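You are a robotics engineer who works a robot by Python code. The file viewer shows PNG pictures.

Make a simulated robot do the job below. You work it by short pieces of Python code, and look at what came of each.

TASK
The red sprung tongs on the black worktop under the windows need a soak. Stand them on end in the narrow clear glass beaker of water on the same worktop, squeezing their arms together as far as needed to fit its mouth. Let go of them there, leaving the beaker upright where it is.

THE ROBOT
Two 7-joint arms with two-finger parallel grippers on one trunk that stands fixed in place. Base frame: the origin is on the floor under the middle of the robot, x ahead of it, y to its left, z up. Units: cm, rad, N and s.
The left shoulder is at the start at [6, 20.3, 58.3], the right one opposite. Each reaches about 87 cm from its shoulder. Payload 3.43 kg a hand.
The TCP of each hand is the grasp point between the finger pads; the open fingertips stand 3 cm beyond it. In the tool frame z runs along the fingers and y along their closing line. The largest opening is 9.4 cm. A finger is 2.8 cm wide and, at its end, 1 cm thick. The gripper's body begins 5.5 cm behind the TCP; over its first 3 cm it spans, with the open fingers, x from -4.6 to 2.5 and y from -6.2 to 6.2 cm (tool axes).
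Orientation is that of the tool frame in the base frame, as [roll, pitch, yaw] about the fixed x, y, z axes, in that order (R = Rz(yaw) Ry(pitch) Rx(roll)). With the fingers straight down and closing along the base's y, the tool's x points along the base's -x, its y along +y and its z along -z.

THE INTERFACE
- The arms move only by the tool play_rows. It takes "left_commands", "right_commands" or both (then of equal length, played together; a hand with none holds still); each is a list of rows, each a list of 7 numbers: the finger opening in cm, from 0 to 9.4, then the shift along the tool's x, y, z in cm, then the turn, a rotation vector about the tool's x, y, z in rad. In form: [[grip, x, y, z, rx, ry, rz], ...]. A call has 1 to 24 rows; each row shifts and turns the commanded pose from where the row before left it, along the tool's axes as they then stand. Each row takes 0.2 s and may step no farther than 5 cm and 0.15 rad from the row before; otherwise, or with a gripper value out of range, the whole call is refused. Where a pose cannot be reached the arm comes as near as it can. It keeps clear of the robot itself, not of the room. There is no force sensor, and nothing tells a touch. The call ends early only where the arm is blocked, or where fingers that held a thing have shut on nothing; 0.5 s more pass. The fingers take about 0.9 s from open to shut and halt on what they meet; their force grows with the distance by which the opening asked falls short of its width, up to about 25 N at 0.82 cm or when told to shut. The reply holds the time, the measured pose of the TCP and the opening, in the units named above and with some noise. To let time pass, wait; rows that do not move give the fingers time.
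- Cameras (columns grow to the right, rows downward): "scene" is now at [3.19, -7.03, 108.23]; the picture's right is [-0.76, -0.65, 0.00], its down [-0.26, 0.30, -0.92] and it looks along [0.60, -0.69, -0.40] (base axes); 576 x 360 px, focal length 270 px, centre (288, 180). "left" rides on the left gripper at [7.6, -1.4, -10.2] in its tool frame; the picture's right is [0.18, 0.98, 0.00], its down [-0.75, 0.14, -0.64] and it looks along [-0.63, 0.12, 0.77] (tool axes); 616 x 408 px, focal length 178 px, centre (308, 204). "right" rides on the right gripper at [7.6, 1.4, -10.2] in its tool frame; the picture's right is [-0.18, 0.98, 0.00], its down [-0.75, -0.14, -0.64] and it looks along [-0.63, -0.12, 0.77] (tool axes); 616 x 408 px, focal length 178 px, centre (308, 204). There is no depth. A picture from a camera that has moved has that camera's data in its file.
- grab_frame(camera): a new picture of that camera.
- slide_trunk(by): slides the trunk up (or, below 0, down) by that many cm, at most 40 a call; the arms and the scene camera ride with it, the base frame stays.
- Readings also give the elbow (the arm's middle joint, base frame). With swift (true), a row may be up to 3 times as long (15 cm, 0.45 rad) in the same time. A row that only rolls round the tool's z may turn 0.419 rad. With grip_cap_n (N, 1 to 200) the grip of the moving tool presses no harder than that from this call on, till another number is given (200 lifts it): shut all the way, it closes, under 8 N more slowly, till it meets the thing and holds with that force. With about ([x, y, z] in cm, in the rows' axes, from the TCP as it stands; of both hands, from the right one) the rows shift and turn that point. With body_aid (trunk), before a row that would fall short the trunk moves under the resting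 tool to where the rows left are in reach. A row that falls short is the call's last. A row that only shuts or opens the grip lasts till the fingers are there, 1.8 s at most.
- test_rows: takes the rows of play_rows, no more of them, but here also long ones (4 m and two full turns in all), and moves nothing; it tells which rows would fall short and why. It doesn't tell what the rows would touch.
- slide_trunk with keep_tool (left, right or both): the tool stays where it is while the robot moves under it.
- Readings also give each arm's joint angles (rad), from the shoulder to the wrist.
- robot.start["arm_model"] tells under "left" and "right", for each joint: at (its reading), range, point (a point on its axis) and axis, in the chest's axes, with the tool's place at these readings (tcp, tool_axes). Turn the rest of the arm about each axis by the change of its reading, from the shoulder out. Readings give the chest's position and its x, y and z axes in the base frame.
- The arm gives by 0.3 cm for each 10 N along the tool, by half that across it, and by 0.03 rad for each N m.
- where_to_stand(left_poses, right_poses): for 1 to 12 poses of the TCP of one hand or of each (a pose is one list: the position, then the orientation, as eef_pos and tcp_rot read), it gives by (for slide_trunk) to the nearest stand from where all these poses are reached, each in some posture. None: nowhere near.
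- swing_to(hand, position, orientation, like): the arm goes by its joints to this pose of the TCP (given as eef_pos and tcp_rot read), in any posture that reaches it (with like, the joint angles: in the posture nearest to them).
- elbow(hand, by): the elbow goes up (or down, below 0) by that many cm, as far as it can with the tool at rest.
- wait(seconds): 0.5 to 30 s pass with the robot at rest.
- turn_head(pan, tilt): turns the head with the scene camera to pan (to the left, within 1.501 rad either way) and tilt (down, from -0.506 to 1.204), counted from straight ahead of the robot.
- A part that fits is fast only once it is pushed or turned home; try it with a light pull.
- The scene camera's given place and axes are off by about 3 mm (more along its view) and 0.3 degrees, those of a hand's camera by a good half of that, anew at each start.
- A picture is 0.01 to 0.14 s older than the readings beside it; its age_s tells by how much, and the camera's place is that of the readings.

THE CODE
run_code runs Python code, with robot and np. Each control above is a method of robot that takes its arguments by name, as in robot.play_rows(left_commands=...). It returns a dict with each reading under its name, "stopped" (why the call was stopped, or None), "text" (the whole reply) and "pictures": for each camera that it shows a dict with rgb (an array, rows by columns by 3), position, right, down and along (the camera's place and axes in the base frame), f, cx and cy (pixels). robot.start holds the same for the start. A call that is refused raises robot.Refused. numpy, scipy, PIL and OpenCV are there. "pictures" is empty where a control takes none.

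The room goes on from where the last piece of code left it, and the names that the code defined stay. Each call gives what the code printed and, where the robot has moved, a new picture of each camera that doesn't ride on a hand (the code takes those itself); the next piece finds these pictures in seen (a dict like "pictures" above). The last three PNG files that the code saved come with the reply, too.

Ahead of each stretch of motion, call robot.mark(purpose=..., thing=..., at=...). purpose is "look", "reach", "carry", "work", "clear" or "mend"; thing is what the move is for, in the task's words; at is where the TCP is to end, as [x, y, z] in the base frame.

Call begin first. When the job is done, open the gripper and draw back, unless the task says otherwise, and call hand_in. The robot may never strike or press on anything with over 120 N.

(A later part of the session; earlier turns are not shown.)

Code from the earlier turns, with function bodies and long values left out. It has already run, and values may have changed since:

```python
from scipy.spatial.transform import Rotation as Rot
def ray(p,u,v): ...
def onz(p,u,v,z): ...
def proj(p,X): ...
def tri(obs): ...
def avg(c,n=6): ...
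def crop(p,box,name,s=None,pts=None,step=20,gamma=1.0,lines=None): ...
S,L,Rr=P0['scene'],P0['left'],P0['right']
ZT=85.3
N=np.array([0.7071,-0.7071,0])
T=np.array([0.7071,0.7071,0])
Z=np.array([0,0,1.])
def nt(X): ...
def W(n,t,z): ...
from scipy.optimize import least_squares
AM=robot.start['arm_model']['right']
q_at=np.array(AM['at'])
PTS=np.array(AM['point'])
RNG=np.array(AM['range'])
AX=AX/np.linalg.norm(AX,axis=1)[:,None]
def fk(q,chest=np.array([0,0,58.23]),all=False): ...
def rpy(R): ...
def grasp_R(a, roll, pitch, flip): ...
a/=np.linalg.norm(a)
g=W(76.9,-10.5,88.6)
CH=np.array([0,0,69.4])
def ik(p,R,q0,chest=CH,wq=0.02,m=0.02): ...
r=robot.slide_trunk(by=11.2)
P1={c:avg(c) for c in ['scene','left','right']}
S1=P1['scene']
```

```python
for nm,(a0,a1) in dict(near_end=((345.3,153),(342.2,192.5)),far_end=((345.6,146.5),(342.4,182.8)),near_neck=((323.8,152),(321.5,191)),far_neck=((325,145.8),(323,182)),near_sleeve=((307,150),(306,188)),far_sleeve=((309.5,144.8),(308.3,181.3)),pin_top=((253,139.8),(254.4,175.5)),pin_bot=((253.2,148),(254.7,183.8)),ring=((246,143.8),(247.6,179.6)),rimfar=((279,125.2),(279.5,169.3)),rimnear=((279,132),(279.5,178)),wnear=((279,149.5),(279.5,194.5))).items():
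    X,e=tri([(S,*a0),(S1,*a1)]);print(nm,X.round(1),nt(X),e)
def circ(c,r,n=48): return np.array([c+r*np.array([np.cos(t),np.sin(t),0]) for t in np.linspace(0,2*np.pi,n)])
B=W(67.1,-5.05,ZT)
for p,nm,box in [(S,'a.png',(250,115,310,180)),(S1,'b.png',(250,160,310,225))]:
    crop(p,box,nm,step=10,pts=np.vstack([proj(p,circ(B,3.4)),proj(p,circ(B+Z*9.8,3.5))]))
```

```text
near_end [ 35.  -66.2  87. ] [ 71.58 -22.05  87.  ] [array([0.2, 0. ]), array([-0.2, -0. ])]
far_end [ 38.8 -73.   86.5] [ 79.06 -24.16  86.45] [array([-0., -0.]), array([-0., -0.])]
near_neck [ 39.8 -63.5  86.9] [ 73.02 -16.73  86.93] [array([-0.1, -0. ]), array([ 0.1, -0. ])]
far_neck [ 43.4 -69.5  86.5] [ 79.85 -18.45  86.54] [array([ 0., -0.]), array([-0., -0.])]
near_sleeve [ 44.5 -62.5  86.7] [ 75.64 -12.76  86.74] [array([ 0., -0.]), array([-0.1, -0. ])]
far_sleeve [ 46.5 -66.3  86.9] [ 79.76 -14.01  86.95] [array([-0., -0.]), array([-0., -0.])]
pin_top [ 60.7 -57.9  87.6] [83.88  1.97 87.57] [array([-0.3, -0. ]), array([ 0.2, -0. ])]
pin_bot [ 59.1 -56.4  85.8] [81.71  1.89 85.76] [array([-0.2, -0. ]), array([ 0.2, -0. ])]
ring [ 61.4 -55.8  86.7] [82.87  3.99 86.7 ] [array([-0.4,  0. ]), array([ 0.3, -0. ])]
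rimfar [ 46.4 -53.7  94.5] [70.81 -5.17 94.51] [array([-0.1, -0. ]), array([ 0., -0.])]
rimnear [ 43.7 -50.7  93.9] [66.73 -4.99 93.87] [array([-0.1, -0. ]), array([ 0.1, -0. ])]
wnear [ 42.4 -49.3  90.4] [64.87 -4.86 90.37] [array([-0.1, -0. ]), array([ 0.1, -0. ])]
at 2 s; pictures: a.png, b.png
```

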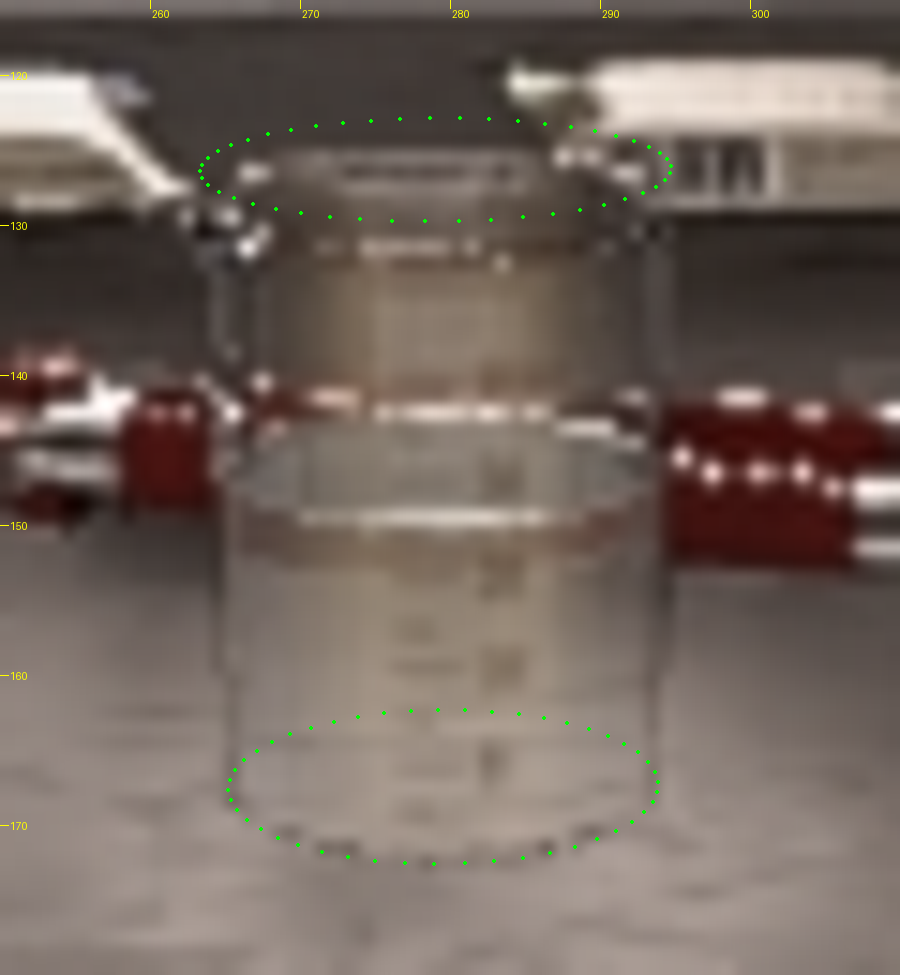

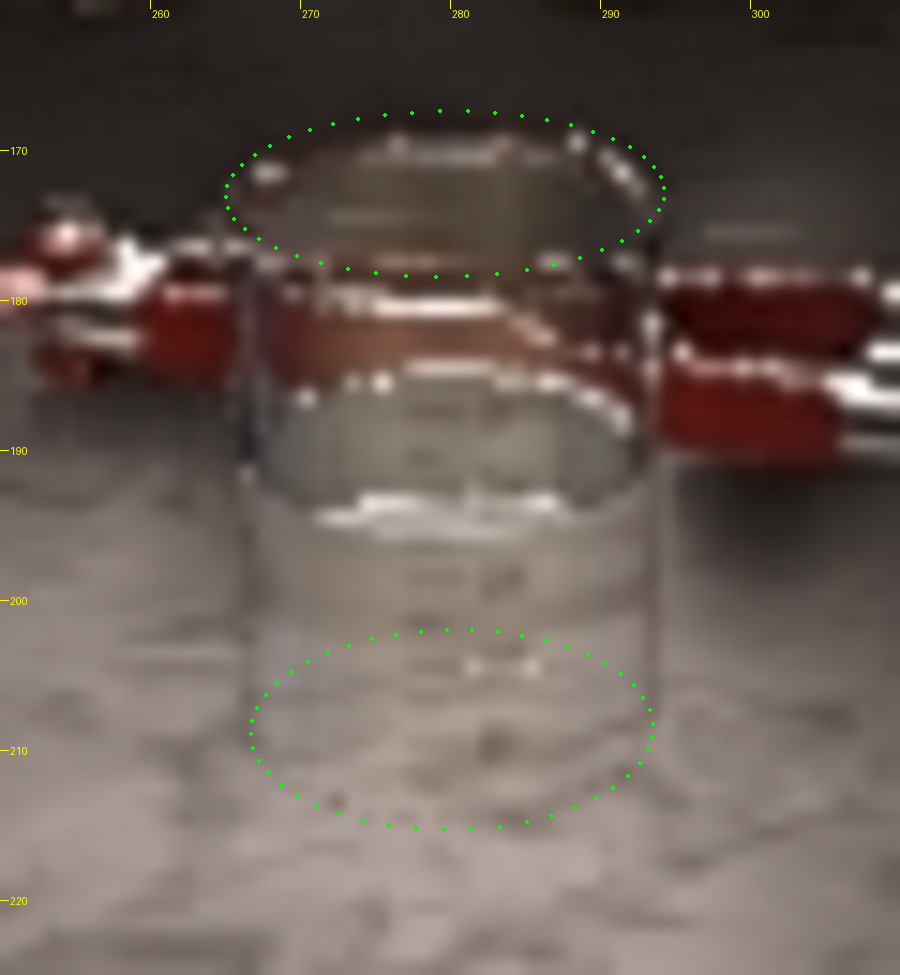

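```python
ZT=85.05
def pose(r): return np.array(r['right_eef_pos'],float),Rot.from_euler('xyz',r['right_tcp_rot']).as_matrix()
def row(p0,R0,p1,R1,w):
    return [float(w)]+list(map(float,R0.T@(p1-p0)))+list(map(float,Rot.from_matrix(R0.T@R1).as_rotvec()))
pc,Rc=pose(r)
H=W(82.3,1.9,86.7);a=W(-0.273,-0.962,0);a/=np.linalg.norm(a)
for flip in [1]:
  for roll,pitch in [(0,0),(10,0),(20,0),(10,20),(14,20),(18,20),(22,20),(10,30),(5,45)]:
    R=grasp_R(a,np.radians(roll),np.radians(pitch),flip)
    g=H+a*13-R[:,2]*2.0
    q0=q_at.copy();q0[6]+=np.pi*flip
    q,e=ik(g,R,q0)
    t=robot.test_rows(right_commands=[row(pc,Rc,g,R,7)])
    print(flip,roll,pitch,q.round(2),round(e,2),t['text'].replace('\n',' '))
p=P1['right']
def tool_ray(p,u,v,pc,Rc):
    o,d=ray(p,u,v);return Rc.T@(o-pc),Rc.T@d
for nm,u,v in [('plateFL',193,244),('plateFR',417,216),('plateBL',162,288),('plateBR',448,258),('blueL',165,295),('blueR',447,271),('blueL2',103,390),('blueR2',528,380),('rackR',466,250)]:
    o,d=tool_ray(p,u,v,pc,Rc);print(nm,(o+d*(-5.5-o[2])/d[2]).round(1),(o+d*(2.5-o[0])/d[0]).round(1),(o+d*(1.5-o[0])/d[0]).round(1))
```

```text
1 0 0 [ 0.66  0.67  0.72  0.22 -0.96  1.97  1.94] 4.27 right hand would fall short: row 1 (row 1: joint 6 at its end (1 is at the shoulder); short by 10.8 cm and 0.75 rad; no clear posture reaches the last pose from here; with body_aid the robot looks for a place from which the rows are in reach)
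1 10 0 [ 0.61  0.65  0.54  0.22 -0.87  1.89  1.93] 1.76 right hand would fall short: row 1 (row 1: joint 6 at its end (1 is at the shoulder); short by 4.1 cm and 0.279 rad; no clear posture reaches the last pose from here; it does with the tool turned by [-0.14, -0.506, 0.07] rad about the base axes; with body_aid the robot looks for a place from which the rows are in reach)
1 20 0 [ 0.58  0.46  0.19  0.59 -0.59  1.61  2.  ] 0.0 every row is in reach
1 10 20 [ 0.77  0.62  0.51  0.22 -0.42  1.81  1.9 ] 0.33 right hand would fall short: row 1 (row 1: the arm is stretched; short by 1.2 cm and 0.07 rad; no clear posture reaches the last pose from here; it does with the tool turned by [-0.122, -0.506, -0.052] rad about the base axes; with body_aid the robot looks for a place from which the rows are in reach)
1 14 20 [ 0.8   0.45  0.3   0.55 -0.2   1.59  1.89] 0.0 every row is in reach
1 18 20 [ 0.86  0.36  0.36  0.74 -0.22  1.44  1.89] 0.0 every row is in reach
1 22 20 [ 0.91  0.28  0.39  0.89 -0.23  1.3   1.89] 0.0 every row is in reach
1 10 30 [ 0.9   0.49  0.35  0.48 -0.01  1.64  1.85] 0.0 every row is in reach
1 5 45 [1.07 0.51 0.45 0.53 0.25 1.61 1.82] 0.0 right hand would fall short: row 1 (row 1: joint 6 at its end (1 is at the shoulder); short by 29.2 cm and 2.112 rad; another posture of the arm reaches the last pose; with body_aid the robot looks for a place from which the rows are in reach)
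plateFL [ 2.6 -4.6 -5.5] [ 2.5 -4.7 -5.4] [ 1.5 -5.8 -4.5]
plateFR [ 2.6  4.5 -5.5] [ 2.5  4.6 -5.4] [ 1.5  5.2 -4.5]
plateBL [-0.8 -8.7 -5.5] [ 2.5 -4.9 -7.3] [ 1.5 -6.  -6.8]
plateBR [-0.6  6.5 -5.5] [ 2.5  4.6 -7.2] [ 1.5  5.3 -6.7]
blueL [-1.6 -9.2 -5.5] [ 2.5 -4.5 -7.6] [ 1.5 -5.7 -7.1]
blueR [-1.8  6.8 -5.5] [ 2.5  4.4 -7.6] [ 1.5  5.  -7.1]
blueL2 [-50.6 -66.1  -5.5] [ 2.5 -4.7 -9.8] [ 1.5 -5.9 -9.8]
blueR2 [-50.   36.   -5.5] [ 2.5  4.6 -9.8] [ 1.5  5.2 -9.7]
rackR [-0.   7.1 -5.5] [ 2.5  5.3 -7. ] [ 1.5  6.  -6.4]
at 2 s; pictures: scene
```

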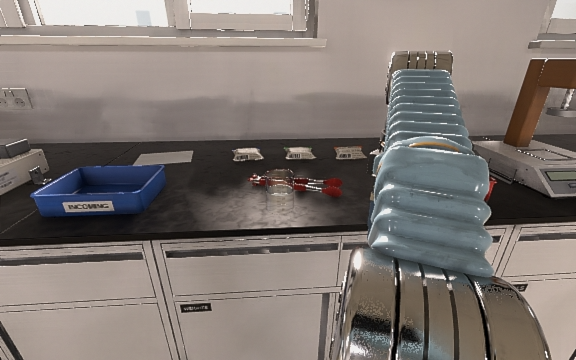

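```python
def slerp(R0,R1,s): return R0@Rot.from_rotvec(Rot.from_matrix(R0.T@R1).as_rotvec()*s).as_matrix()
def ease(n,k=2):
    v=np.ones(n)
    for i in range(min(k,n//2)): v[i]=v[-1-i]=(i+1)/(k+1)
    return np.cumsum(v)/v.sum()
def line(p0,R0,w0,p1,R1,w1,n,k=2):
    return [(p0+(p1-p0)*s,slerp(R0,R1,s),w0+(w1-w0)*s) for s in ease(n,k)]
def mkrows(p0,R0,path):
    rows=[]
    for p,R,w in path:
        rows.append(row(p0,R0,p,R,np.clip(w,0,9.4)));p0,R0=p,R
    return rows
def check(p0,R0,path,q,verbose=True):
    rows=mkrows(p0,R0,path);A=np.array(rows)
    print('max step',np.linalg.norm(A[:,1:4],axis=1).max().round(2),np.linalg.norm(A[:,4:],axis=1).max().round(3))
    q=np.array(q,float)
    for p,R,w in path:
        q,e=ik(p,R,q)
        if verbose: print(nt(p),q.round(2),round(e,2),'elbow',nt(fk(q,CH,True)[2][3]).round(0))
    print(robot.test_rows(right_commands=rows[:24])['text'])
    return rows,q
d=np.radians
Rw1=grasp_R(a,d(20),d(20),1);pw1=W(69.5,-13.5,101)
path=line(pc,Rc,9.4,pw1,Rw1,8.0,22)
rows,q=check(pc,Rc,path,r['right_joint angles'])
B=W(67.7,-5.1,ZT)
def stand_R(yaw,pitch):
    h=N*np.cos(yaw)+T*np.sin(yaw)
    z=h*np.cos(pitch)+Z*np.sin(pitch);x=Z*np.cos(pitch)-h*np.sin(pitch)
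    return np.stack([x,np.cross(z,x),z],1)
for yaw in [0,20,40,60]:
    Rf=stand_R(d(yaw),d(20))
    qq=q.copy()
    for p_,R_,w_ in line(pw1,Rw1,0,B+Z*25-Rf[:,2]*2,Rf,0,20): qq,e=ik(p_,R_,qq)
    print(yaw,qq.round(2),round(e,2),nt(fk(qq,CH,True)[2][3]))
    for h in np.linspace(25,13.5,6): qq,e=ik(B+Z*h-Rf[:,2]*2,Rf,qq)
    print(yaw,qq.round(2),round(e,2),nt(fk(qq,CH,True)[2][3]))
```

```text
max step 1.36 0.129
[ 44.67 -22.66  96.71] [ 1.39 -0.44  0.23  1.36 -0.04  1.89 -1.14] 0.0 elbow [ 18. -11. 104.]
[ 45.51 -22.35  96.86] [ 1.41 -0.41  0.26  1.33 -0.01  1.91 -1.05] 0.0 elbow [ 19. -12. 104.]
[ 46.78 -21.88  97.08] [ 1.45 -0.37  0.29  1.28  0.02  1.93 -0.91] 0.0 elbow [ 20. -12. 104.]
[ 48.04 -21.41  97.29] [ 1.49 -0.33  0.34  1.23  0.06  1.95 -0.76] 0.0 elbow [ 22. -13. 104.]
[ 49.3  -20.95  97.51] [ 1.52 -0.3   0.38  1.18  0.09  1.96 -0.61] 0.0 elbow [ 23. -13. 104.]
[ 50.56 -20.48  97.73] [ 1.54 -0.26  0.42  1.14  0.12  1.97 -0.45] 0.0 elbow [ 24. -14. 103.]
[ 51.82 -20.02  97.95] [ 1.56 -0.23  0.46  1.09  0.14  1.98 -0.29] 0.0 elbow [ 25. -14. 103.]
[ 53.09 -19.55  98.17] [ 1.57 -0.19  0.51  1.05  0.16  1.98 -0.13] 0.0 elbow [ 26. -15. 103.]
[ 54.35 -19.09  98.38] [ 1.58 -0.16  0.55  1.01  0.16  1.97  0.03] 0.0 elbow [ 27. -16. 103.]
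[ 55.61 -18.62  98.6 ] [ 1.58 -0.13  0.6   0.97  0.17  1.96  0.2 ] 0.0 elbow [ 27. -16. 102.]
[ 56.87 -18.16  98.82] [ 1.58 -0.09  0.64  0.93  0.16  1.94  0.36] 0.0 elbow [ 28. -17. 102.]
[ 58.14 -17.69  99.04] [ 1.56 -0.06  0.68  0.89  0.14  1.92  0.53] 0.0 elbow [ 29. -17. 102.]
[ 59.4  -17.22  99.26] [ 1.54 -0.03  0.72  0.86  0.11  1.89  0.7 ] 0.0 elbow [ 30. -18. 101.]
[ 60.66 -16.76  99.47] [1.5  0.01 0.75 0.82 0.07 1.87 0.86] 0.0 elbow [ 31. -18. 101.]
[ 61.92 -16.29  99.69] [1.46 0.04 0.77 0.79 0.02 1.84 1.03] 0.0 elbow [ 31. -19. 100.]
[ 63.19 -15.83  99.91] [ 1.4   0.07  0.79  0.75 -0.05  1.82  1.19] 0.0 elbow [ 32. -19. 100.]
[ 64.45 -15.36 100.13] [ 1.33  0.11  0.8   0.72 -0.11  1.8   1.35] 0.0 elbow [ 33. -19.  99.]
[ 65.71 -14.9  100.35] [ 1.25  0.14  0.8   0.67 -0.19  1.79  1.5 ] 0.0 elbow [ 34. -19.  99.]
[ 66.97 -14.43 100.56] [ 1.16  0.18  0.78  0.62 -0.27  1.78  1.66] 0.0 elbow [ 35. -19.  98.]
[ 68.24 -13.97 100.78] [ 1.06  0.23  0.76  0.55 -0.37  1.79  1.8 ] 0.0 elbow [ 37. -18.  98.]
[ 69.08 -13.65 100.93] [ 0.97  0.26  0.74  0.49 -0.43  1.8   1.89] 0.0 elbow [ 38. -17.  97.]
[ 69.5 -13.5 101. ] [ 0.93  0.28  0.73  0.45 -0.47  1.81  1.93] 0.0 elbow [ 38. -17.  97.]
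every row is in reach
0 [ 0.24 -0.34  0.05  1.94  0.59 -0.74  2.14] 0.0 [ 19.75 -22.37 101.78]
0 [ 0.23 -0.28 -0.08  2.23  0.32 -1.02  2.46] 0.0 [ 21.76 -21.9  101.81]
20 [ 1.22 -0.47  0.44  1.91  2.49  0.62  0.64] 0.0 [ 15.98 -11.79 103.91]
20 [ 1.3  -0.4   0.5   2.21  2.67  0.95  0.38] 0.0 [ 18.77 -11.95 103.99]
40 [ 1.21 -0.34  0.3   1.78  2.02  0.96  1.09] 0.0 [ 19.95 -14.28 103.76]
40 [ 1.22 -0.26  0.29  2.06  2.17  1.16  0.74] 0.0 [ 22.38 -15.37 103.42]
60 [ 1.52 -0.17  0.5   1.55  1.86  1.35  1.35] 0.0 [ 26.21 -15.59 102.73]
60 [ 1.53 -0.1   0.5   1.83  1.88  1.45  1.01] 0.0 [ 27.91 -17.14 101.99]
at 2 s; pictures: scene
```

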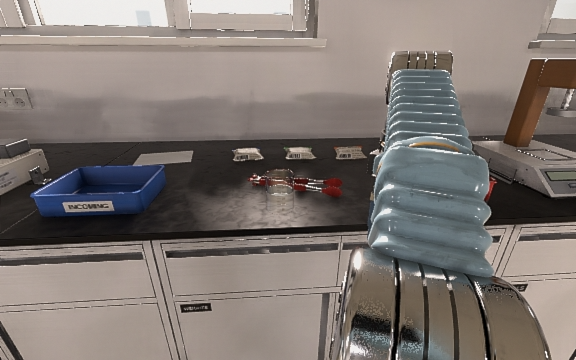

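```python
Rw1=grasp_R(a,d(22),d(20),1);pw1=W(70,-14,100)
path=line(pc,Rc,9.4,pw1,Rw1,8.0,21)
robot.mark(purpose="reach",thing="red sprung tongs",at=list(map(float,pw1)))
r=robot.play_rows(right_commands=mkrows(pc,Rc,path))
def rep(r):
    p,R=pose(r);print('stopped',r['stopped'],'t',r['clock'],'tcp',p,nt(p),'rot',r['right_tcp_rot'],'w',r['right_width'],'q',r['right_joint angles'],'elbow',nt(r['right_elbow']),'chest',r['chest position'])
rep(r);print(pw1,rpy(Rw1))
cmd=(pw1,Rw1,8.0)
P2={c:avg(c) for c in ['scene','right']}
crop(P2['right'],(0,0,616,408),'a.png',step=50)
crop(P2['scene'],(220,60,420,240),'b.png',step=20)
```

```text
stopped None t 6.6 tcp [ 39.55 -59.61 100.06] [ 70.12 -14.18 100.06] rot [2.736, -0.326, 0.643] w 8.18 q [1.138, 0.218, 0.846, 0.613, -0.403, 1.691, 1.923] elbow [ 36.51 -18.41  97.69] chest [0.17, -0.07, 69.38]
[ 39.5976 -59.3964 100.    ] [ 2.73553196 -0.32268651  0.64439427]
at 7 s; pictures: scene, a.png, b.png
```

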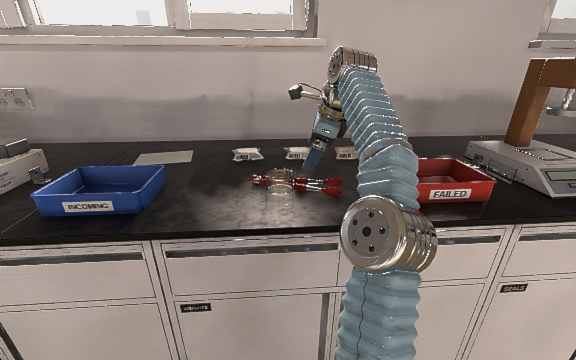

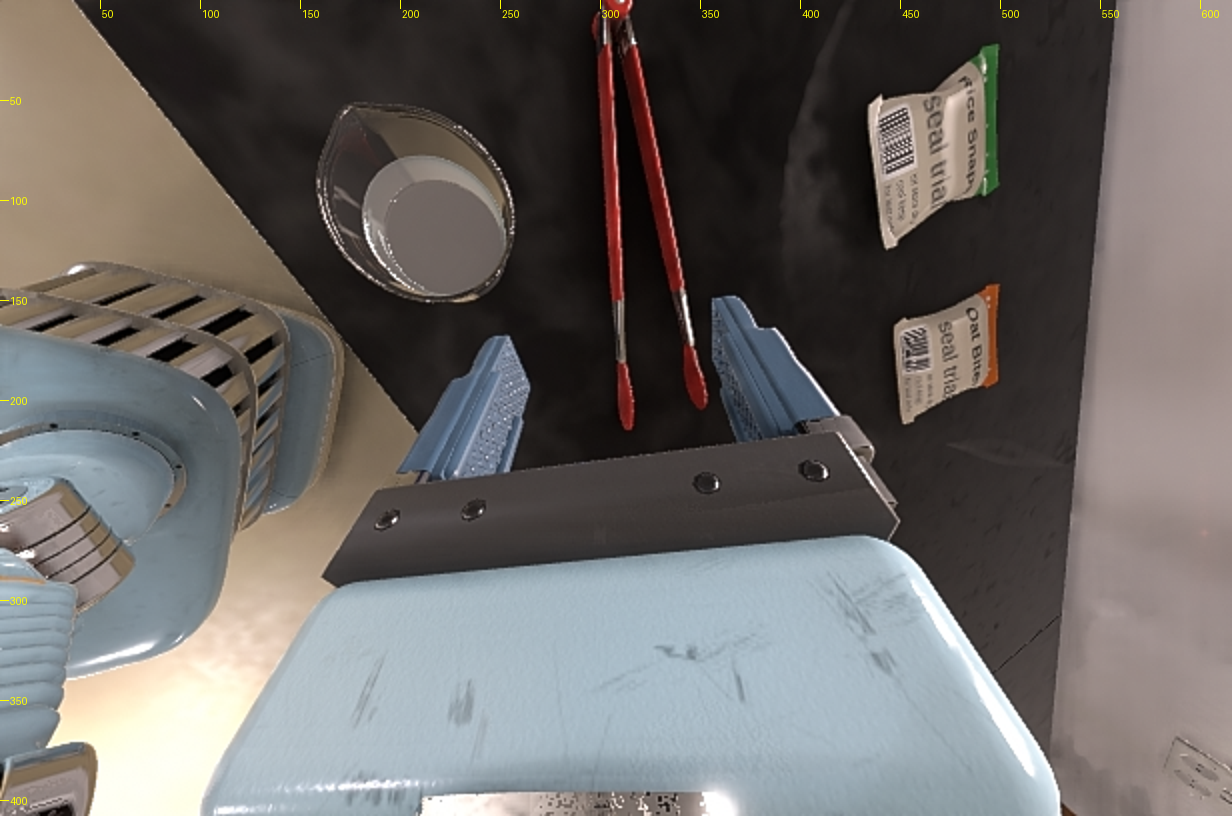

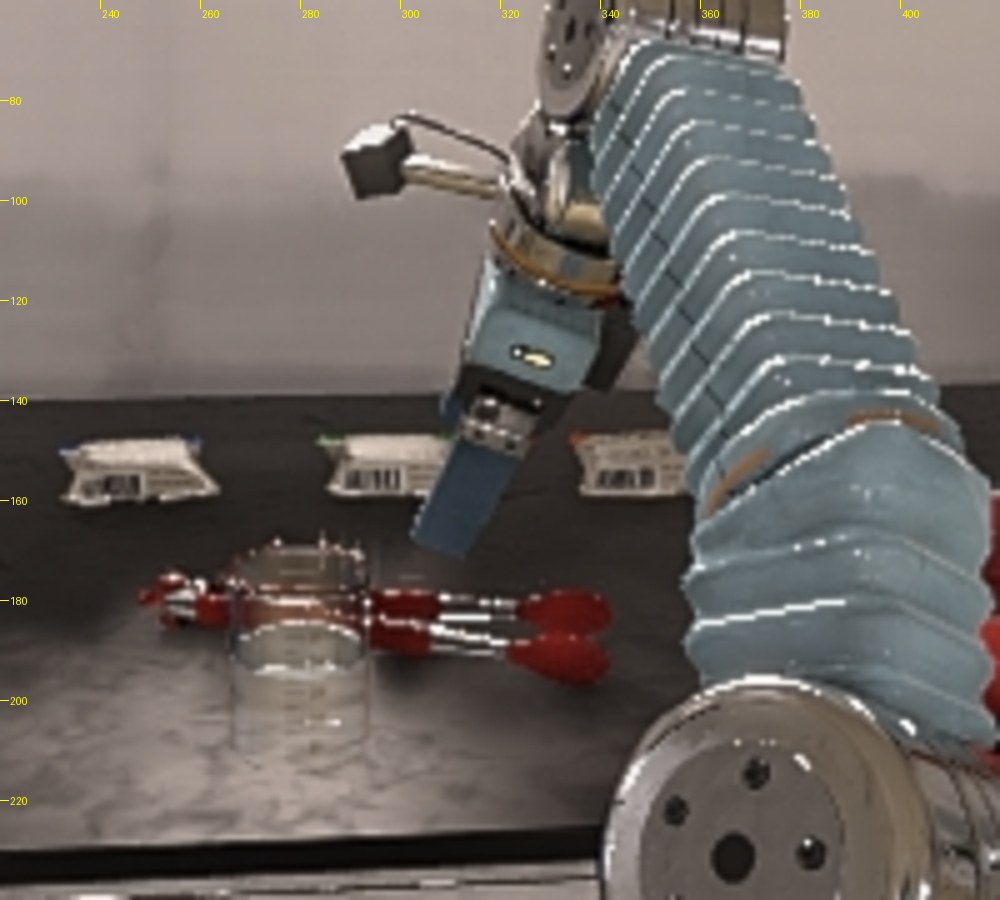

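```python
R2=P2['right']
crop(R2,(270,0,390,230),'a.png',s=5,step=10,gamma=0.7)
crop(R2,(145,40,275,165),'b.png',s=8,step=10,gamma=0.8,pts=np.vstack([proj(R2,circ(B+Z*9.3,3.5)),proj(R2,circ(B,3.4))]))
crop(P2['scene'],(285,100,360,180),'c.png',step=10,gamma=0.7)
```

```text
at 7 s; pictures: a.png, b.png, c.png
```

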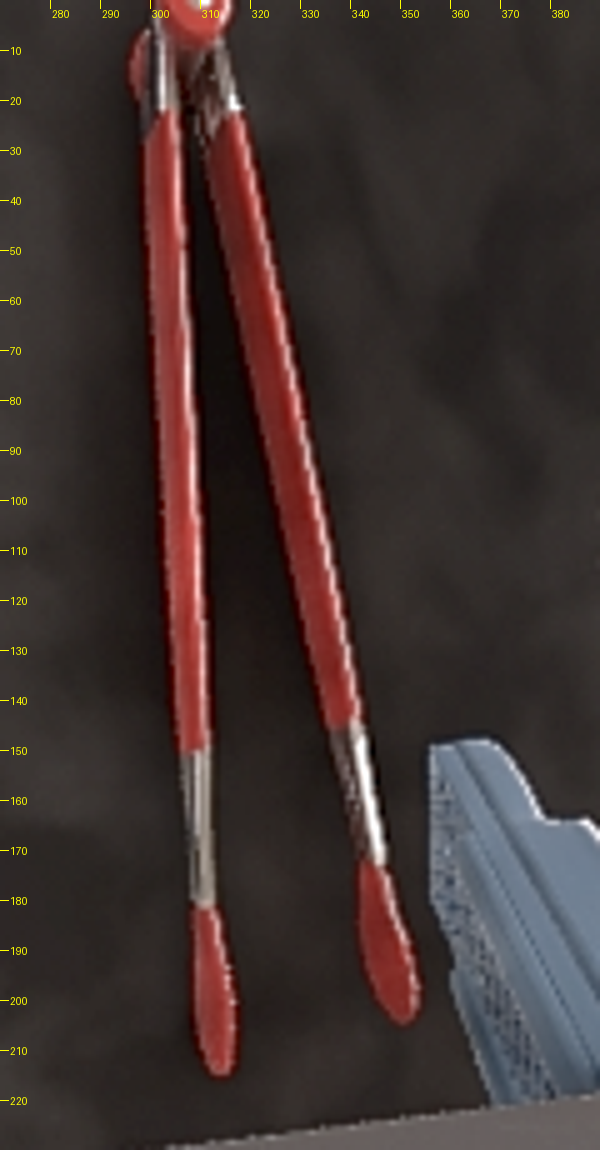

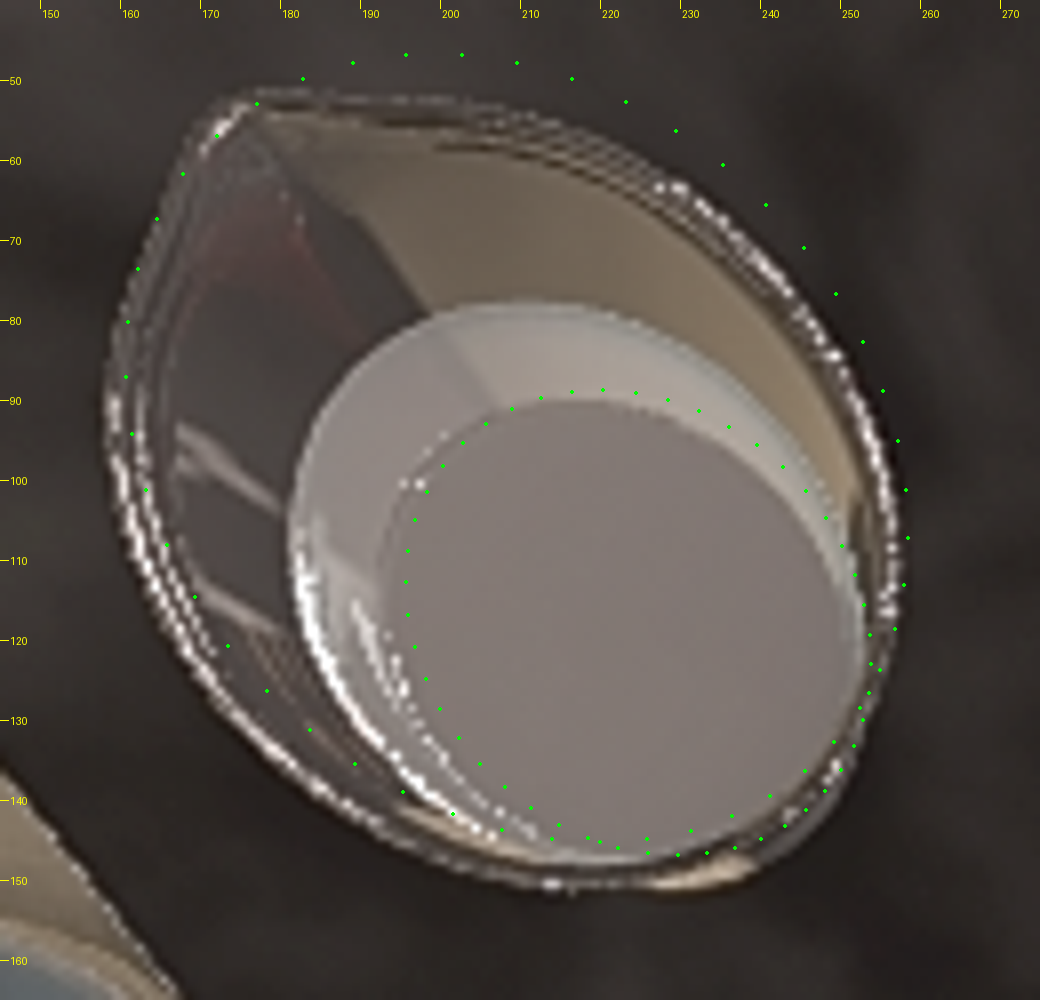

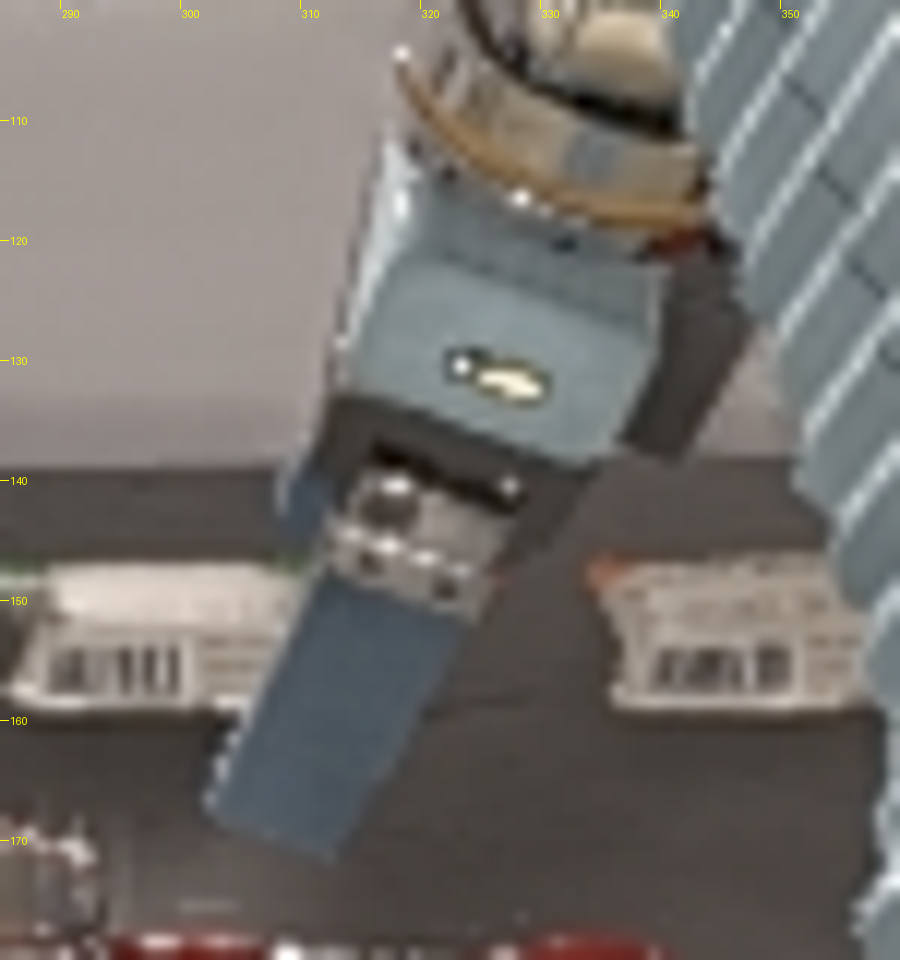

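```python
p2,Rt2=pose(r)
for y in [-4.09,-5.0,4.09,5.0]:
    for x in [1.4,-1.4]:
        X=p2+Rt2@np.array([x,y,3]);print(x,y,proj(P2['scene'],X).round(1),proj(R2,X).round(1))
obs=dict(near_end=((345.3,153),(342.2,192.5),(314,215)),far_end=((345.6,146.5),(342.4,182.8),(350.6,204.8)),near_neck=((323.8,152),(321.5,191),(310.7,181.3)),far_neck=((325,145.8),(323,182),(344.5,172.7)),near_sleeve=((307,150),(306,188),(308.8,150.2)),far_sleeve=((309.5,144.8),(308.3,181.3),(338.8,145.6)),pin_top=((253,139.8),(254.4,175.5),(309.5,1.5)),near_sl0=((258,145.5),(259.2,182.3),(301.5,25)))
for nm,(a0,a1,a2) in obs.items():
    X,e=tri([(S,*a0),(S1,*a1)]+[(R2,*a2)]*8);print(nm,X.round(1),nt(X),e[:3])
rim=[(205,53),(220,57.5),(235,66.5),(246,78.5),(254,93),(257.5,110),(255.5,128),(248,142),(238,149.5),(225,151.8),(210,150.5),(195,146),(180,136.5),(168,123),(160.5,107),(158,92)]
def fitc(P):
    P=np.array(P)[:,:2];A=np.c_[2*P,np.ones(len(P))];s=np.linalg.lstsq(A,(P**2).sum(1),rcond=None)[0]
    rr=np.sqrt(s[2]+s[0]**2+s[1]**2);return s[:2],rr,np.std(np.linalg.norm(P-s[:2],axis=1))
for z in [94,94.5,95]:
    c,rr,e=fitc([onz(R2,u,v,z) for u,v in rim]);print(z,c.round(2),nt([*c,z]),round(rr,2),round(e,3))
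wat=[(181,103),(184,92),(191,83.5),(200,79),(211,77.5),(225,80),(237,87.5),(247,100),(186,124),(197,139)]
for z in [90.3,90.8]:
    c,rr,e=fitc([onz(R2,u,v,z) for u,v in wat]);print(z,c.round(2),nt([*c,z]),round(rr,2),round(e,3))
for z in [84.5,85,85.5]:
    print(z,[nt(onz(R2,u,v,z))[0] for u,v in [(38,0),(146,136),(208,216)]],[nt(onz(S,u,v,z))[0] for u,v in [(250,183.5),(370,180)]],[nt(onz(S1,u,v,z))[0] for u,v in [(230,229.6),(340,226.2)]],'wall',[nt(onz(R2,u,v,z))[0] for u,v in [(557,0),(527,350)]],nt(onz(S,300,115.5,z))[0],nt(onz(S1,300,138.6,z))[0])
```

```text
1.4 -4.09 [304.5 165.7] [257.3 167.3]
-1.4 -4.09 [315.4 169.4] [268.1 193.8]
1.4 -5.0 [304.  168.2] [247.  169.1]
-1.4 -5.0 [314.9 172. ] [258.9 195.2]
1.4 4.09 [309.2 144.8] [356.8 150.1]
-1.4 4.09 [319.2 148.3] [357.  180.2]
1.4 5.0 [309.6 142.6] [368.7 148.1]
-1.4 5.0 [319.5 146.1] [367.6 178.6]
near_end [ 35.  -66.6  87. ] [ 71.85 -22.35  86.98] [array([ 1. , -0.3]), array([ 0.6, -0.4]), array([-0.2, -0.3])]
far_end [ 38.1 -72.4  86.9] [ 78.2  -24.24  86.95] [array([ 1.3, -0.8]), array([ 1.2, -0.3]), array([-0.3, -0.5])]
near_neck [ 40.  -64.4  86.7] [ 73.8  -17.29  86.71] [array([ 1.4, -0.2]), array([ 1.5, -0.6]), array([-0.3, -0.6])]
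far_neck [ 42.8 -69.3  86.9] [ 79.29 -18.76  86.86] [array([ 1.5, -0.6]), array([ 1.4, -0.3]), array([-0.3, -0.6])]
near_sleeve [ 44.1 -62.7  86.8] [ 75.5  -13.11  86.82] [array([ 1.4, -0.2]), array([ 1.3, -0.1]), array([-0.2, -0.6])]
far_sleeve [ 46.3 -66.8  86.9] [ 79.98 -14.55  86.92] [array([ 1.8, -0.2]), array([ 1.7, -0.3]), array([-0.3, -0.8])]
pin_top [ 59.3 -57.3  87.8] [82.42  1.39 87.78] [array([1.5, 0.6]), array([2. , 1.2]), array([-0.2, -1.9])]
near_sl0 [ 57.6 -57.3  86.4] [81.22  0.22 86.39] [array([0.7, 0.7]), array([1.2, 0.1]), array([-0.1, -0.8])]
94 [ 43.8  -51.44] [67.34 -5.4  94.  ] 3.66 0.051
94.5 [ 43.73 -51.53] [67.36 -5.52 94.5 ] 3.56 0.05
95 [ 43.66 -51.63] [67.38 -5.64 95.  ] 3.46 0.048
90.3 [ 43.8  -51.42] [67.33 -5.39 90.3 ] 3.28 0.027
90.8 [ 43.74 -51.5 ] [67.34 -5.49 90.8 ] 3.2 0.026
84.5 [np.float64(58.54), np.float64(58.53), np.float64(58.34)] [np.float64(59.95), np.float64(59.97)] [np.float64(59.63), np.float64(59.22)] wall [np.float64(134.94), np.float64(136.12)] 138.3 137.43
85 [np.float64(58.71), np.float64(58.7), np.float64(58.52)] [np.float64(58.84), np.float64(58.86)] [np.float64(58.88), np.float64(58.47)] wall [np.float64(133.72), np.float64(134.88)] 135.53 135.56
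85.5 [np.float64(58.88), np.float64(58.87), np.float64(58.69)] [np.float64(57.73), np.float64(57.74)] [np.float64(58.13), np.float64(57.73)] wall [np.float64(132.51), np.float64(133.65)] 132.77 133.7
at 7 s; pictures: none, as the robot has not moved
```

```python
ZT=85.0;B=W(67.35,-5.45,ZT);BH=9.3
H=W(82.1,1.4,86.7);a=W(-0.276,-0.961,0);a/=np.linalg.norm(a);U=np.cross(Z,a);U*=np.sign(U@N)
def box(x,y,z,st=0.5):
    g=np.meshgrid(*[np.linspace(l,h,max(2,int((h-l)/st)+1)) for l,h in (x,y,z)]);return np.stack([k.ravel() for k in g],1)
BODY=np.vstack([box((-2.6,2.6),(-5,5),(-13,-5.4)),box((-4.7,-2.5),(-4,4),(-13,-7.8)),box((6.5,10.5),(-0.8,3.6),(-13,-9)),box((-4.5,4.5),(-4.5,4.5),(-25,-12),1)])
def hand_pts(w):
    f=[box((-1.4,1.4),(w/2,w/2+1),(0.5,3),.3),box((-1.5,1.5),(w/2,w/2+1.6),(-4,1.3),.3),box((-1.7,1.7),(w/2,w/2+1.8),(-7,-3.8),.3)]
    f=np.vstack(f);return np.vstack([f,f*[1,-1,1]])
def clear(p,R,w):
    out=[]
    for P in (hand_pts(w),BODY):
        X=P@R.T+p
        dr=np.maximum(np.linalg.norm(X[:,:2]-B[:2],axis=1)-3.65,0);dz=np.maximum(X[:,2]-ZT-BH,0)
        dn=np.maximum(58.5-X@N,0);dt=X[:,2]-ZT
        out+=[np.hypot(dr,dz).min(),np.where(dn>0,np.hypot(dn,np.maximum(dt,0)),dt).min()]
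    return np.round(out,2)  # fingers-beaker, fingers-table, body-beaker, body-table
def gpose(s,roll,pitch,w,gap,du=0):
    R=grasp_R(a,d(roll),d(pitch),1)
    p=H+a*s+U*du-R[:,2]*2.4
    low=(hand_pts(w)@R.T+p)[:,2].min()
    p=p+R[:,2]*(ZT+gap-low)/R[2,2]
    return p,R
qn=np.array(r['right_joint angles'])
for roll in [11,12,13,14,16]:
    p,R=gpose(12.8,roll,20,6.6,0.3);q,e=ik(p,R,qn);print(roll,nt(p),q.round(2),round(e,2),clear(p,R,6.6))
pg,Rg=gpose(12.8,13,20,6.6,0.3)
Rp=grasp_R(a,d(19),d(20),1);pp=pg+Rg[:,2]*3-Rp[:,2]*3+Z*3.6-U*0.7
path=line(*cmd,pp,Rp,6.8,8)
rows,q=check(cmd[0],cmd[1],path,qn)
for p,R,w in path: print(clear(p,R,w))
rows2,q=check(cmd[0],cmd[1],path+line(pp,Rp,6.8,pg,Rg,6.8,5),qn,False)
```

```text
11 [ 77.8  -11.71  89.36] [ 0.81  0.62  0.82  0.22 -0.69  1.84  1.92] 0.21 [2.95 0.3  2.61 7.51]
12 [ 77.73 -11.72  89.42] [ 0.83  0.59  0.71  0.28 -0.58  1.8   1.92] 0.0 [2.85 0.3  2.49 7.47]
13 [ 77.66 -11.72  89.48] [ 0.91  0.53  0.75  0.43 -0.54  1.72  1.95] 0.0 [2.75 0.3  2.37 7.43]
14 [ 77.59 -11.73  89.54] [ 0.95  0.49  0.77  0.51 -0.53  1.66  1.96] 0.0 [2.65 0.3  2.24 7.39]
16 [ 77.44 -11.74  89.66] [ 1.02  0.44  0.79  0.62 -0.5   1.58  1.97] 0.0 [2.44 0.3  1.98 7.3 ]
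max step 1.67 0.009
[ 70.37 -13.86  99.61] [ 1.13  0.23  0.84  0.63 -0.41  1.67  1.93] 0.0 elbow [ 37. -19.  98.]
[ 71.12 -13.58  98.83] [ 1.11  0.25  0.84  0.63 -0.43  1.66  1.94] 0.0 elbow [ 37. -19.  97.]
[ 72.24 -13.15  97.67] [ 1.09  0.28  0.83  0.63 -0.45  1.65  1.95] 0.0 elbow [ 38. -19.  97.]
[ 73.36 -12.73  96.5 ] [ 1.06  0.31  0.83  0.62 -0.48  1.64  1.96] 0.0 elbow [ 39. -18.  96.]
[ 74.48 -12.3   95.33] [ 1.03  0.35  0.82  0.6  -0.5   1.63  1.96] 0.0 elbow [ 40. -18.  95.]
[ 75.6  -11.88  94.17] [ 0.99  0.39  0.81  0.57 -0.53  1.63  1.97] 0.0 elbow [ 41. -18.  95.]
[ 76.34 -11.59  93.39] [ 0.97  0.41  0.8   0.55 -0.54  1.63  1.97] 0.0 elbow [ 42. -17.  94.]
[ 76.72 -11.45  93.  ] [ 0.95  0.43  0.8   0.54 -0.55  1.63  1.97] 0.0 elbow [ 42. -17.  94.]
every row is in reach
[ 1.97  9.7   9.55 16.64]
[ 1.4   8.97  8.65 15.89]
[ 1.24  7.87  7.35 14.78]
[ 0.99  6.76  6.11 13.67]
[ 1.23  5.66  4.93 12.56]
[ 1.56  4.56  3.85 11.44]
[ 1.82  3.82  3.2  10.7 ]
[ 1.86  3.45  2.92 10.33]
max step 1.67 0.035
every row is in reach
at 7 s; pictures: scene
```

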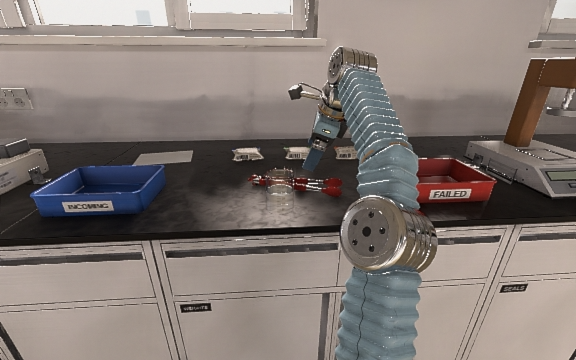

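```python
path=[(p+(a*1.2+U*0.5)*np.sin(np.pi*s),R,w) for (p,R,w),s in zip(line(*cmd,pp,Rp,6.8,8),ease(8))]
print([clear(p,R,w)[0] for p,R,w in path])
rows,q=check(cmd[0],cmd[1],path,qn,False)
robot.mark(purpose="reach",thing="red sprung tongs",at=list(map(float,pg)))
r=robot.play_rows(right_commands=rows);rep(r);cmd=path[-1];print(nt(cmd[0]),rpy(cmd[1]))
P3={c:avg(c) for c in ['scene','right']};R3=P3['right']
tp={k:tri([(S,*np.add(a0,[1.5,0.3])),(S1,*np.add(a1,[1.5,0.3]))]+[(R2,*a2)]*8)[0] for k,(a0,a1,a2) in obs.items()}
crop(R3,(100,0,500,300),'a.png',step=20,gamma=0.8,pts=np.vstack([proj(R3,np.array(list(tp.values()))),proj(R3,circ(B+Z*9.25,3.6))]))
crop(P3['scene'],(240,120,360,225),'b.png',step=10,gamma=0.8)
```

```text
[np.float64(2.14), np.float64(2.01), np.float64(2.28), np.float64(2.24), np.float64(2.26), np.float64(2.12), np.float64(2.0), np.float64(1.86)]
max step 1.82 0.009
every row is in reach
stopped None t 9.3 tcp [ 45.96 -62.29  93.3 ] [ 76.54 -11.55  93.3 ] rot [2.788, -0.326, 0.628] w 6.95 q [0.946, 0.419, 0.771, 0.524, -0.534, 1.642, 1.955] elbow [ 42.18 -17.18  93.92] chest [0.18, -0.07, 69.38]
[ 76.72 -11.45  93.  ] [ 2.7903602  -0.329306    0.62367181]
at 9 s; pictures: scene, a.png, b.png
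```

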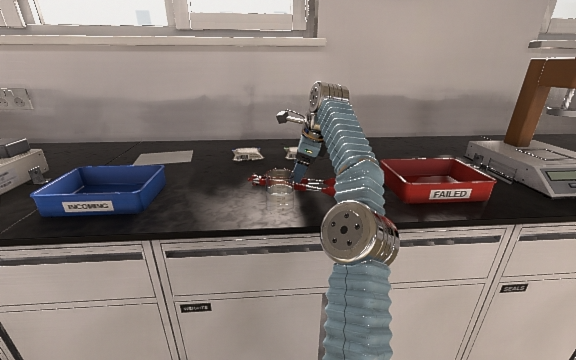

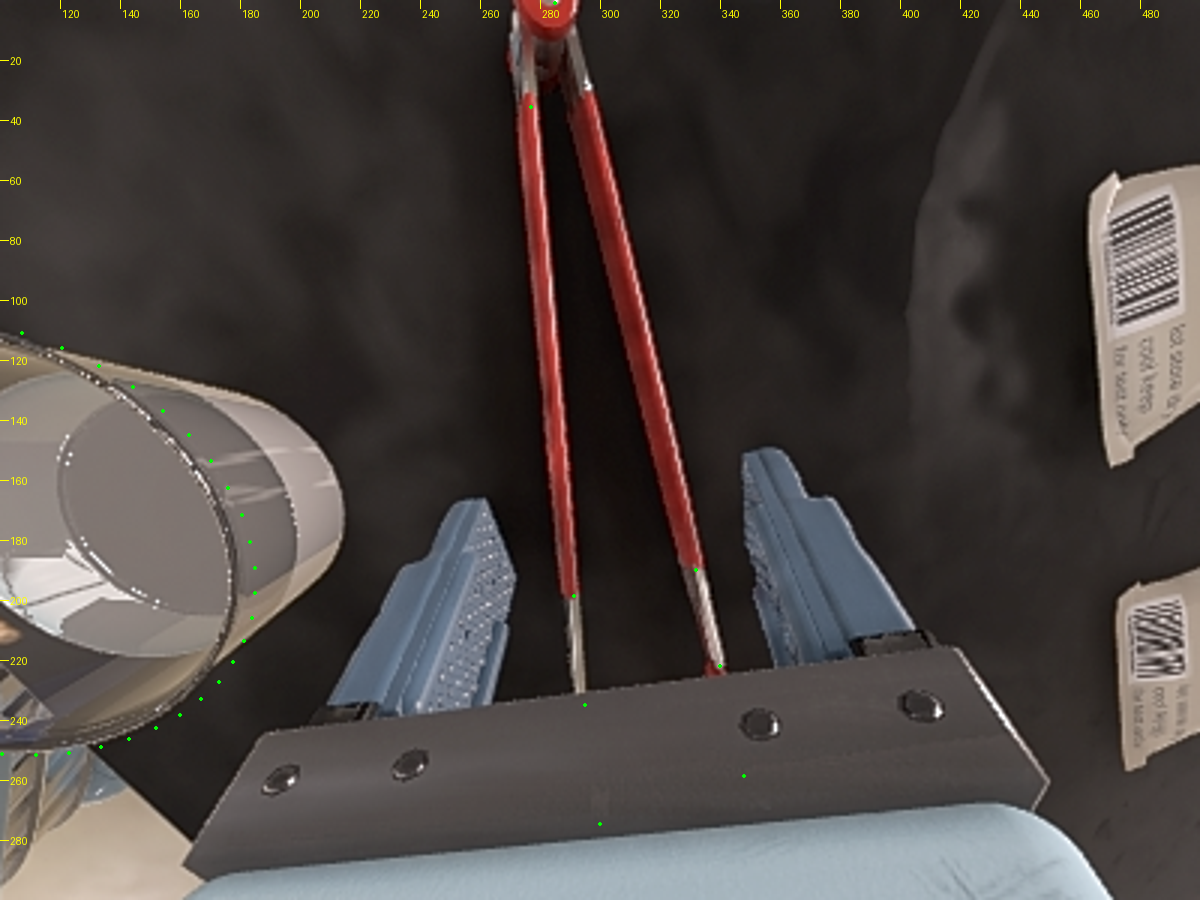

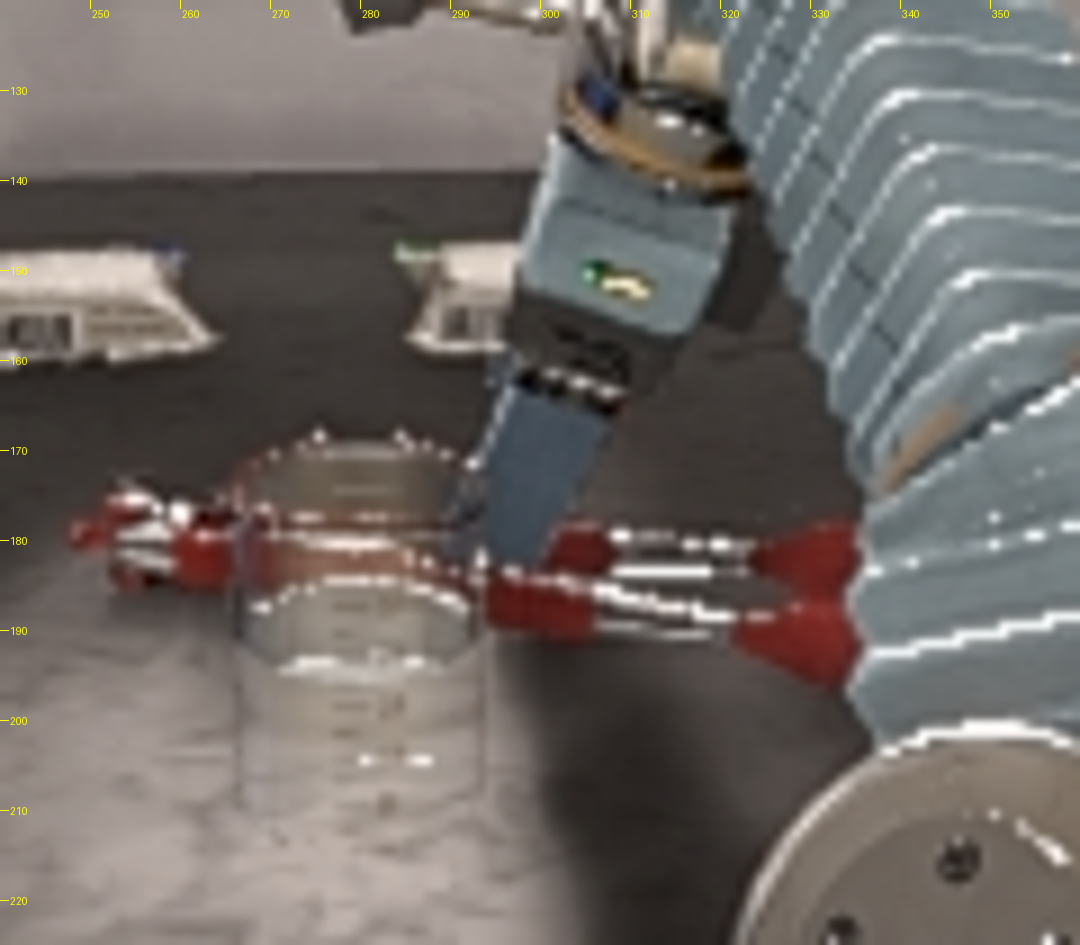

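```python
def meas(n=8):
    rs=[robot.grab_frame(camera='right') for i in range(n)]
    if 'right_eef_pos' not in rs[0]: print(rs[0].keys());return None
    ps=np.array([x['right_eef_pos'] for x in rs]);Rm=Rot.from_euler('xyz',[x['right_tcp_rot'] for x in rs]).mean().as_matrix()
    print('sd',ps.std(0).round(3));return ps.mean(0),Rm
m=meas();print(m and nt(m[0]))
print(R3['position'],cmd[0]+cmd[1]@[7.6,1.4,-10.2],R2['position'],pw1+Rw1@[7.6,1.4,-10.2])
print([robot.grab_frame(camera='right')['pictures']['right']['position'] for i in range(4)])
crop(R3,(0,80,230,270),'a.png',s=5,step=10,gamma=0.8)
```

```text
dict_keys(['stopped', 'text', 'taken', 'pictures'])
None
[ 47.86 -58.08 105.26] [ 48.06427983 -58.26297458 104.97553558] [ 41.14 -54.91 112.06] [ 41.19645654 -54.76425596 111.82145928]
[array([ 47.86, -58.08, 105.26]), array([ 47.86, -58.08, 105.26]), array([ 47.86, -58.08, 105.26]), array([ 47.86, -58.08, 105.26])]
at 9 s; pictures: a.png
```

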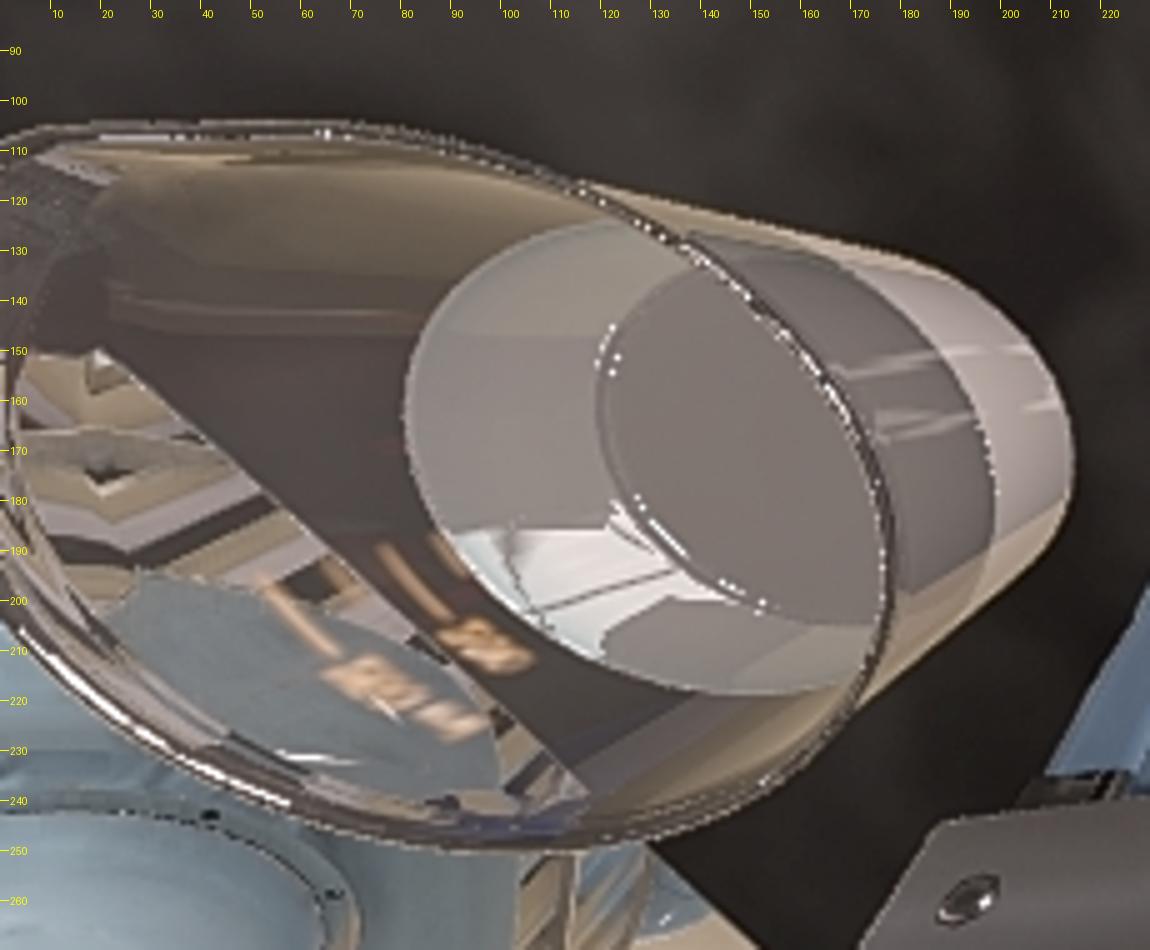

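```python
rim3=[(75,105),(100,110.5),(125,120),(145,133),(162,150),(174,169),(179.5,192),(176,214),(165,229.5),(145,242.5),(125,248.5),(100,250.6),(70,247),(40,235.5),(15,217.5),(0,200)]
wat3=[(81,162),(86,144),(100,131),(118,124),(90,187),(110,207),(130,216),(152,219),(199,180),(195,160),(183,142.5),(196,197)]
bot3=[(214.8,171),(212,157),(204,143.5),(192,134),(211,187)]
def fit3(ob,r0=None):
    def f(x): return np.concatenate([[np.linalg.norm(onz(p,u,v,x[2])[:2]-x[:2])-x[3] for u,v in P] for p,P in ob])
    s=least_squares(f,[*B[:2],92,3.5]);return s.x[:3].round(2),nt(s.x[:3]),s.x[3].round(2),s.fun.std().round(3)
print(fit3([(R2,rim),(R3,rim3)]));print(fit3([(R2,wat),(R3,wat3)]))
for z in [84.5,85,85.5]: print(z,[np.linalg.norm(onz(R3,u,v,z)[:2]-W(67.35,-5.55,0)[:2]).round(2) for u,v in bot3])
for nm,a3 in dict(near_sleeve=(290.3,198.7),far_sleeve=(331,188.8),pin_top=(282.5,1.5)).items():
    X,e=tri([(R2,*obs[nm][2]),(R3,*a3)]);print(nm,nt(X),e, nt(onz(R3,*a3,86.8)))
```

```text
(array([ 43.77, -51.45,  94.41]), array([67.33, -5.42, 94.41]), np.float64(3.54), np.float64(0.079))
(array([ 43.81, -51.42,  90.26]), array([67.33, -5.38, 90.26]), np.float64(3.31), np.float64(0.042))
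84.5 [np.float64(3.09), np.float64(3.21), np.float64(3.45), np.float64(3.63), np.float64(3.17)]
85 [np.float64(3.19), np.float64(3.31), np.float64(3.53), np.float64(3.66), np.float64(3.21)]
85.5 [np.float64(3.3), np.float64(3.42), np.float64(3.61), np.float64(3.7), np.float64(3.26)]
near_sleeve [ 75.44 -13.16  86.86] [array([-0.3, -0.2]), array([0.4, 0.2])] [ 75.42 -13.13  86.8 ]
far_sleeve [ 80.22 -14.75  86.25] [array([-0.6, -0.2]), array([0.8, 0.3])] [ 80.   -14.46  86.8 ]
pin_top [81.66  0.72 88.97] [array([-0. , -0.3]), array([0.1, 0.4])] [82.57  1.8  86.8 ]
at 9 s; pictures: none, as the robot has not moved
```

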